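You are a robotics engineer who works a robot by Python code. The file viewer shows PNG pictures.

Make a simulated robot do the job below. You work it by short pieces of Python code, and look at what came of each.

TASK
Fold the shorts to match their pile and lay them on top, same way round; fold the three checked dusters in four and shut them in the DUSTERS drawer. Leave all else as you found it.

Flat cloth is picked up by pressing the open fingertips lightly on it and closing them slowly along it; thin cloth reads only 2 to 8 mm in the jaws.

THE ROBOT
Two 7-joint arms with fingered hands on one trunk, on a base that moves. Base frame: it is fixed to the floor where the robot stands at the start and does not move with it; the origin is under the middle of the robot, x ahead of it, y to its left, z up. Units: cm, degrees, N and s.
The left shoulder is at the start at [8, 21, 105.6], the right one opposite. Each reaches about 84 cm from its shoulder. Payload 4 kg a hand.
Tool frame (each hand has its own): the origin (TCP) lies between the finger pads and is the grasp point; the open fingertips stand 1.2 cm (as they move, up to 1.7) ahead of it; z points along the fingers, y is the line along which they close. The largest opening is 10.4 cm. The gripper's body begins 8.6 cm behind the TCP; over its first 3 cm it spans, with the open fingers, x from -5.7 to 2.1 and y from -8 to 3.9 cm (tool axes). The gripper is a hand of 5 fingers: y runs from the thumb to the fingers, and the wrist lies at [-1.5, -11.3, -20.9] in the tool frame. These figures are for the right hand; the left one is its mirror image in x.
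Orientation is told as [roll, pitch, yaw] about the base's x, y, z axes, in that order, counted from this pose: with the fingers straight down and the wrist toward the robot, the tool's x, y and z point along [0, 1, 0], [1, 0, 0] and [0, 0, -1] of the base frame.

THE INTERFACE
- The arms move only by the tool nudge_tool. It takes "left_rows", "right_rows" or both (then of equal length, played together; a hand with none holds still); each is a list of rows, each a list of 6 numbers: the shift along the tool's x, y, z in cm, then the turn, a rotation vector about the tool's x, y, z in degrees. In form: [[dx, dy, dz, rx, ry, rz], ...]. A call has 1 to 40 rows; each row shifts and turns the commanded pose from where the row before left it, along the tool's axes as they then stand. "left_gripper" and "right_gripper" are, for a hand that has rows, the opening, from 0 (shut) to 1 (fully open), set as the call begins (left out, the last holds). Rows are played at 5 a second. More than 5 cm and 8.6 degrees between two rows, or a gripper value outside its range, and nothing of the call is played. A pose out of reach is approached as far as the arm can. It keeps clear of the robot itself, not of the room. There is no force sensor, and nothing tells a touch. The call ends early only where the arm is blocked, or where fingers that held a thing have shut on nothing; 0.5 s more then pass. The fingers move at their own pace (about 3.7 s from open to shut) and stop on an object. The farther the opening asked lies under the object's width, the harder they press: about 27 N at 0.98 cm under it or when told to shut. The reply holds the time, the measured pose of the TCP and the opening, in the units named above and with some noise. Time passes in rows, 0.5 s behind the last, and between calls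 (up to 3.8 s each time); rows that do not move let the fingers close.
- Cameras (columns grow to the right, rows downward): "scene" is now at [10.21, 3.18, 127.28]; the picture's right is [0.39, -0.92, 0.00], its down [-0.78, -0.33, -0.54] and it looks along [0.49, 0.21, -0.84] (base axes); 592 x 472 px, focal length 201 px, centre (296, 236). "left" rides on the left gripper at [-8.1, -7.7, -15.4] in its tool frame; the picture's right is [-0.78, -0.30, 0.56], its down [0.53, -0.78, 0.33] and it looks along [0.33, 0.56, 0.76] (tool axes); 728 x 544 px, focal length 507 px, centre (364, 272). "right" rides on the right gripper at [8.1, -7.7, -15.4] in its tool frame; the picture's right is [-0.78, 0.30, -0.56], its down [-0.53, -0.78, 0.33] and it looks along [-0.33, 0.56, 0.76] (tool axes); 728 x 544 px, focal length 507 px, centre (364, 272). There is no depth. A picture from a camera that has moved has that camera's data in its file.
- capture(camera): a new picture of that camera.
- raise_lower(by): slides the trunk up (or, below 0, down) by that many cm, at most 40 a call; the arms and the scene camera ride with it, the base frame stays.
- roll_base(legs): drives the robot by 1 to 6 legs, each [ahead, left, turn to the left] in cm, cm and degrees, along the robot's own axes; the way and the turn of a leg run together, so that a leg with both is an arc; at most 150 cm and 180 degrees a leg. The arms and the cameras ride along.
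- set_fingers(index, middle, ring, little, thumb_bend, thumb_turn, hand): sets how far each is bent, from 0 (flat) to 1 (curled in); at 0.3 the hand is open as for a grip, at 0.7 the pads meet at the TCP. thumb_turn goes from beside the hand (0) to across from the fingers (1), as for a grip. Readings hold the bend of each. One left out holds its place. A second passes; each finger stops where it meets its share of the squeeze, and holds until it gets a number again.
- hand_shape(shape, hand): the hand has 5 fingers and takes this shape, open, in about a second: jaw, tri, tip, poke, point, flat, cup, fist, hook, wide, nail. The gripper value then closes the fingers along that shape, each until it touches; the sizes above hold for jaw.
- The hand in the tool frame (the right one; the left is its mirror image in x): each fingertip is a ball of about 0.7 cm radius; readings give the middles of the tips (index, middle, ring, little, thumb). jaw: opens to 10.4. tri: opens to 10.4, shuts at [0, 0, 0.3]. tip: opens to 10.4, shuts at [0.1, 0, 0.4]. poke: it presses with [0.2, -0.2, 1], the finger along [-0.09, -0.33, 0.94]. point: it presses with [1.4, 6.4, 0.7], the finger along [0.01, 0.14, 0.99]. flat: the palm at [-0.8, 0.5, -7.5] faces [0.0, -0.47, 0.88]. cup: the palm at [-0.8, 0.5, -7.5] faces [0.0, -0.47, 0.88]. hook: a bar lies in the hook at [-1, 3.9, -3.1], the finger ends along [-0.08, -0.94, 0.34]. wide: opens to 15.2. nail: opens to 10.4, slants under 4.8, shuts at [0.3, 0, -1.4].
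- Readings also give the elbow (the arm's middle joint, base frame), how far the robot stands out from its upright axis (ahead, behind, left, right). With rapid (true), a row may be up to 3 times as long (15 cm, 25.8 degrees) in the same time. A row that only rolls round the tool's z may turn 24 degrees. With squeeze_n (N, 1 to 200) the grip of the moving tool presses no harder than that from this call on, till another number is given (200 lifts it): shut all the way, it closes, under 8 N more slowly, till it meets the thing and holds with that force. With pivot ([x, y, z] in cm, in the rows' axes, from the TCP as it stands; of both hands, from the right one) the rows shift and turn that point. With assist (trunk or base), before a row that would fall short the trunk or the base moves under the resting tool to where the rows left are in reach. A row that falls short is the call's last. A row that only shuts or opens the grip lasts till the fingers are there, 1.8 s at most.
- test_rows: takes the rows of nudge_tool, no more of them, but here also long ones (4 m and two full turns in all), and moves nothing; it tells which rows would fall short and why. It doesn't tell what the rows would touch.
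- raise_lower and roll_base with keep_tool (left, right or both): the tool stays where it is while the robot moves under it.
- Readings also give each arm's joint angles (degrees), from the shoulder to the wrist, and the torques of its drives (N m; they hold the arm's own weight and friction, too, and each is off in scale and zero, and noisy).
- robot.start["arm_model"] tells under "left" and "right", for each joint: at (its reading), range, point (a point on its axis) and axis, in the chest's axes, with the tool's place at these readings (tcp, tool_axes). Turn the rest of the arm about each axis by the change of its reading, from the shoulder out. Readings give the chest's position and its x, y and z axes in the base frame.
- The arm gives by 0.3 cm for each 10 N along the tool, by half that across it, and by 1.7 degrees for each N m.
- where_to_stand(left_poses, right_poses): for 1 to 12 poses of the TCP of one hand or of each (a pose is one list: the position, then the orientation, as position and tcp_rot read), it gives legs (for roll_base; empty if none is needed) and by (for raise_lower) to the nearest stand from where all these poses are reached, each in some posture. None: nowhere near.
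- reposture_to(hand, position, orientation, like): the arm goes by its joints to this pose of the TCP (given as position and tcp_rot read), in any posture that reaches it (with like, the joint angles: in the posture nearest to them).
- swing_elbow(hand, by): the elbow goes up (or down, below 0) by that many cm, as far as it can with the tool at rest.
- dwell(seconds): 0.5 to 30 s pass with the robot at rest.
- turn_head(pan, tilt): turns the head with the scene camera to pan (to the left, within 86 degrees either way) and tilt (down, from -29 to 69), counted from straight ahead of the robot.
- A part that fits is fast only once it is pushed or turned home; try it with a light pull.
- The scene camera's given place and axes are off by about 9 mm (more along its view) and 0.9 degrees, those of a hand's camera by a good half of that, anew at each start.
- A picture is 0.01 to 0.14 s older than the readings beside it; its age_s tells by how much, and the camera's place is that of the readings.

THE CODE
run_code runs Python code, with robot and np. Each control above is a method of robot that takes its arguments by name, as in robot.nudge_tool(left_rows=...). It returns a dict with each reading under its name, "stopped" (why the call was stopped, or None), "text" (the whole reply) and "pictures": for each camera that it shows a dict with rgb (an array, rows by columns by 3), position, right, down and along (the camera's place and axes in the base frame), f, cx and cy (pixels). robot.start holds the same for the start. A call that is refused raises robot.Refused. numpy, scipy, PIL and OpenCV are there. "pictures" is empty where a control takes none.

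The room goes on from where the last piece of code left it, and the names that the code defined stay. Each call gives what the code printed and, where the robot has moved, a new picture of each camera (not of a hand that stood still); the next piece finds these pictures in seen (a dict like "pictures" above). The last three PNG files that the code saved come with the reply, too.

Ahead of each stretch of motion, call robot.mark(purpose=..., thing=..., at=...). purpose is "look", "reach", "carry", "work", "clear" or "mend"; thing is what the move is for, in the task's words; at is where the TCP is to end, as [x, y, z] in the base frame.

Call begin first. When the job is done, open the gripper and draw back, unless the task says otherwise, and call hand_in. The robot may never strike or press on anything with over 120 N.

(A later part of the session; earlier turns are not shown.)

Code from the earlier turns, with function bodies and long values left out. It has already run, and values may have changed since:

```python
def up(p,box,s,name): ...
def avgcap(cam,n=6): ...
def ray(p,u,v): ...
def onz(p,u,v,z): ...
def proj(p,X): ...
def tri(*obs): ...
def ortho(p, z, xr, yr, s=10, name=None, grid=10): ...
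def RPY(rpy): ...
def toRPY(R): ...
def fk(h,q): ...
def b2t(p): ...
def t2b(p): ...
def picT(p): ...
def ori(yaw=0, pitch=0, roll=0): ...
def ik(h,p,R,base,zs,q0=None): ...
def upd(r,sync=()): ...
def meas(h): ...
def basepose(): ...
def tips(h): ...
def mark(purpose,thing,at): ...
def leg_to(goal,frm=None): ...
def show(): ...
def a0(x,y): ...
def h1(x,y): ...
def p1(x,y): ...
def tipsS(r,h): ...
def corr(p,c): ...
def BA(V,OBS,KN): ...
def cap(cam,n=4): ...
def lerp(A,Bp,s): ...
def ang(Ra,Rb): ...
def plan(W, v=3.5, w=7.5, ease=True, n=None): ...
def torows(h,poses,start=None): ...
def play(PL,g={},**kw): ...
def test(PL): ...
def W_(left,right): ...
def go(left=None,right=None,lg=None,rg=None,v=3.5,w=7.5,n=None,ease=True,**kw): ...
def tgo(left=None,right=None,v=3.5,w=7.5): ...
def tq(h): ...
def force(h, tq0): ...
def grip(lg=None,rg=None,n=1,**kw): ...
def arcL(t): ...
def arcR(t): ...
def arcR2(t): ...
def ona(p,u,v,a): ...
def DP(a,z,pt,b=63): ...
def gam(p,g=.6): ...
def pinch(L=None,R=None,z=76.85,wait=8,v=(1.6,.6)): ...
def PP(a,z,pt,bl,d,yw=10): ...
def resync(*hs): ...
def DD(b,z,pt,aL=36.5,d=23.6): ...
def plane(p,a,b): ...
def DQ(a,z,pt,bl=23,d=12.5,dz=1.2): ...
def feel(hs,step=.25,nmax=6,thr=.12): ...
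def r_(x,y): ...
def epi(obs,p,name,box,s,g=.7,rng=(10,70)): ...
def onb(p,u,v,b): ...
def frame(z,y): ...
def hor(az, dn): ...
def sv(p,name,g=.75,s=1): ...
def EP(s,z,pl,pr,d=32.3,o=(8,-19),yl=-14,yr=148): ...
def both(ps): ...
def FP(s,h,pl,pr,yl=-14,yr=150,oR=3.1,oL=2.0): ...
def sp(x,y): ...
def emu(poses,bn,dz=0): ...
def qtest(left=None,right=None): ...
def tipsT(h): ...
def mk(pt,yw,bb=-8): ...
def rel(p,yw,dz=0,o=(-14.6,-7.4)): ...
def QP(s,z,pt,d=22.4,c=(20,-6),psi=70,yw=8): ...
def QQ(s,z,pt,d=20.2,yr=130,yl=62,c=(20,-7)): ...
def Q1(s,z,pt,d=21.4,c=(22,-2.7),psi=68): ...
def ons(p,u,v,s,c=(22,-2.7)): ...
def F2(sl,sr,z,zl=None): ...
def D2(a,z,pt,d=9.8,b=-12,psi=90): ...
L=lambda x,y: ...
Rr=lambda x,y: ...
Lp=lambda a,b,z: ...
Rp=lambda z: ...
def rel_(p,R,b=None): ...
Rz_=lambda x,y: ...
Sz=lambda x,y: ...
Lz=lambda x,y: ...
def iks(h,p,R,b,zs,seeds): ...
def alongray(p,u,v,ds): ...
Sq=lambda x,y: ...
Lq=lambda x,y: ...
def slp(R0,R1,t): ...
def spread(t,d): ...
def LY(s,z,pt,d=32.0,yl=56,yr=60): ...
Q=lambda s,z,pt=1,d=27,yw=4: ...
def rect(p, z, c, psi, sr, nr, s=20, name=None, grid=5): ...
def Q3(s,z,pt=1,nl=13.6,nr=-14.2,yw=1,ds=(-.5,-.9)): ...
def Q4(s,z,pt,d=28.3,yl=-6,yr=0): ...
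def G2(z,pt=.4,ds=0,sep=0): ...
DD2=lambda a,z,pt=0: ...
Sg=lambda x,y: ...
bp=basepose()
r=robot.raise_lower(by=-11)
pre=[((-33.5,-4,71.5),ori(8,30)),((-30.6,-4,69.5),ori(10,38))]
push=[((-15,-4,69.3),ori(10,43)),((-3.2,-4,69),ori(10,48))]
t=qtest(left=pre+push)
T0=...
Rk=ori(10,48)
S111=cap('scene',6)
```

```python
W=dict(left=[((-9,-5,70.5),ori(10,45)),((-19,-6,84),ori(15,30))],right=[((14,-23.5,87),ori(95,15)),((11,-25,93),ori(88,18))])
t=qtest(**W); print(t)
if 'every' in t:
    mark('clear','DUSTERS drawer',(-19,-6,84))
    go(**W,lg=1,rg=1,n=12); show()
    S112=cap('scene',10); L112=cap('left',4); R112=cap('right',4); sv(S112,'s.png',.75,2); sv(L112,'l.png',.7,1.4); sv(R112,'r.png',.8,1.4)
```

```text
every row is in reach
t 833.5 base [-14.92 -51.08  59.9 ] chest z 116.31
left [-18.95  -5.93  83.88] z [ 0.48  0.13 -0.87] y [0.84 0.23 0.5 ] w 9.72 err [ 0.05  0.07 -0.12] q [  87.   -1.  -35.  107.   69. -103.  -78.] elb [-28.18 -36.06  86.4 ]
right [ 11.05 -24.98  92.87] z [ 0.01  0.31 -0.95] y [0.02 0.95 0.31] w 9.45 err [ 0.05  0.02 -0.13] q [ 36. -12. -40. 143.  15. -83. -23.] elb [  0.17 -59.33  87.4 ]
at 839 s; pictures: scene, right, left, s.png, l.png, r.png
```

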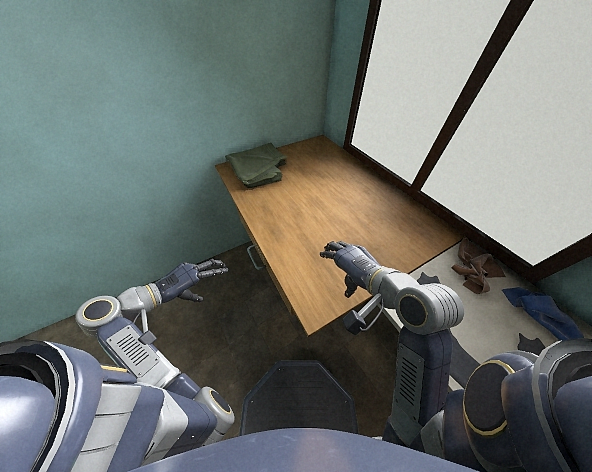

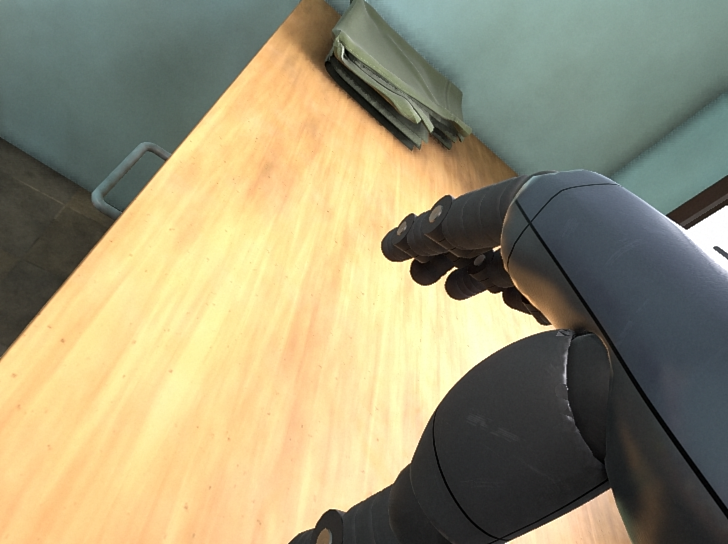

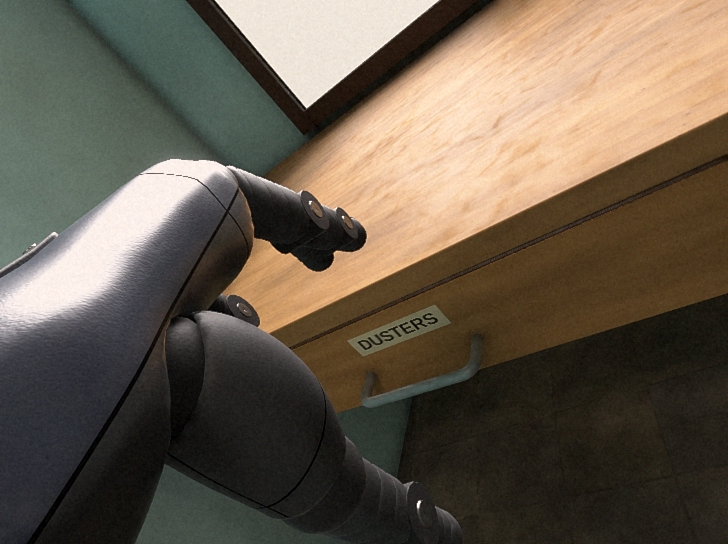

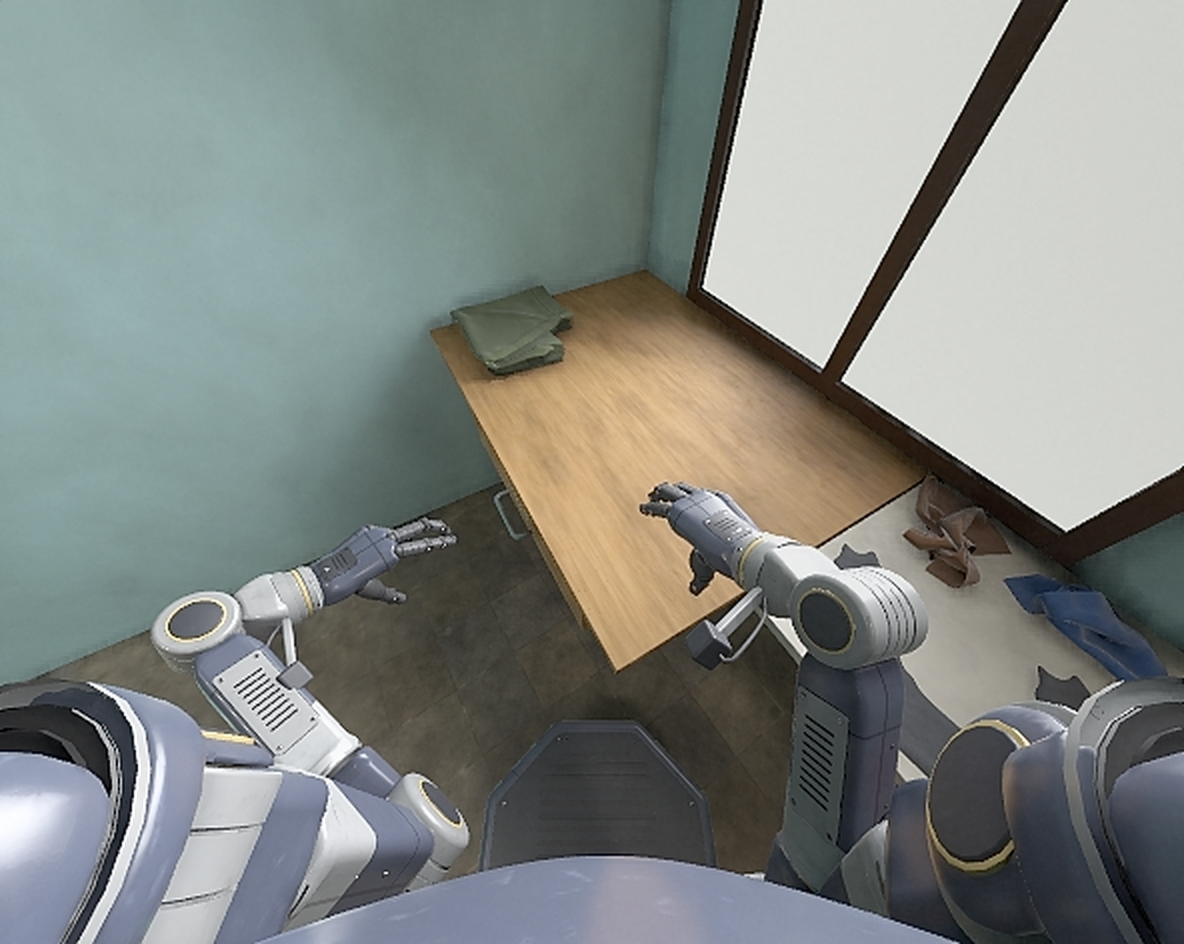

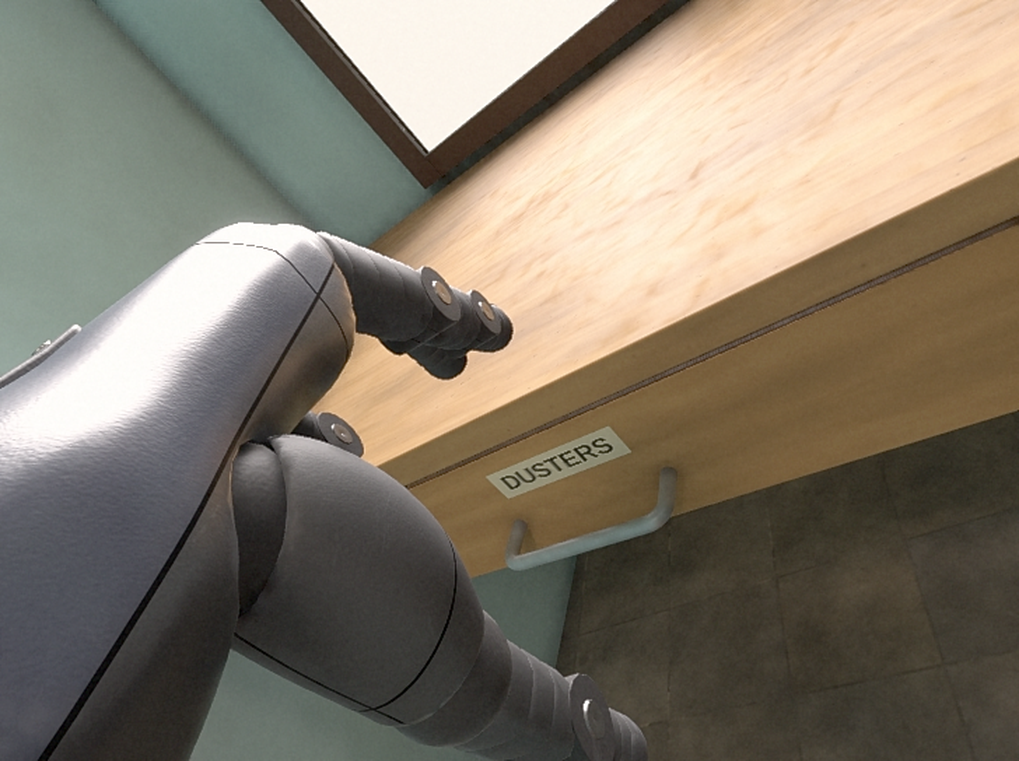

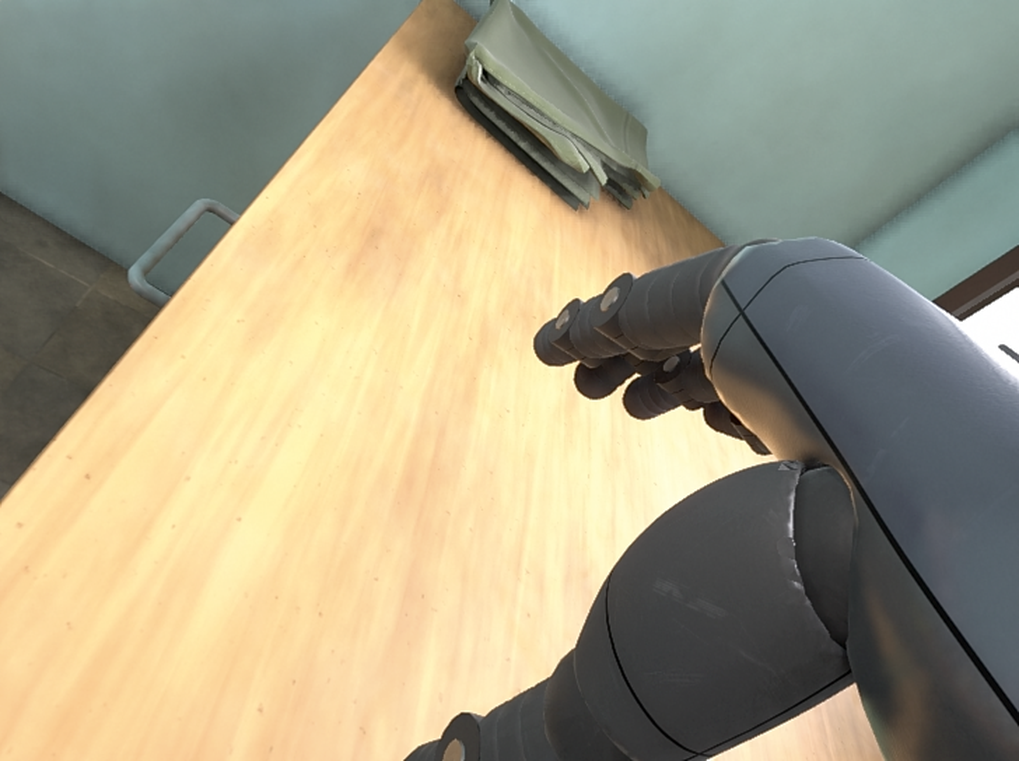

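Request:
hand_in()

```text
Handed in.
```

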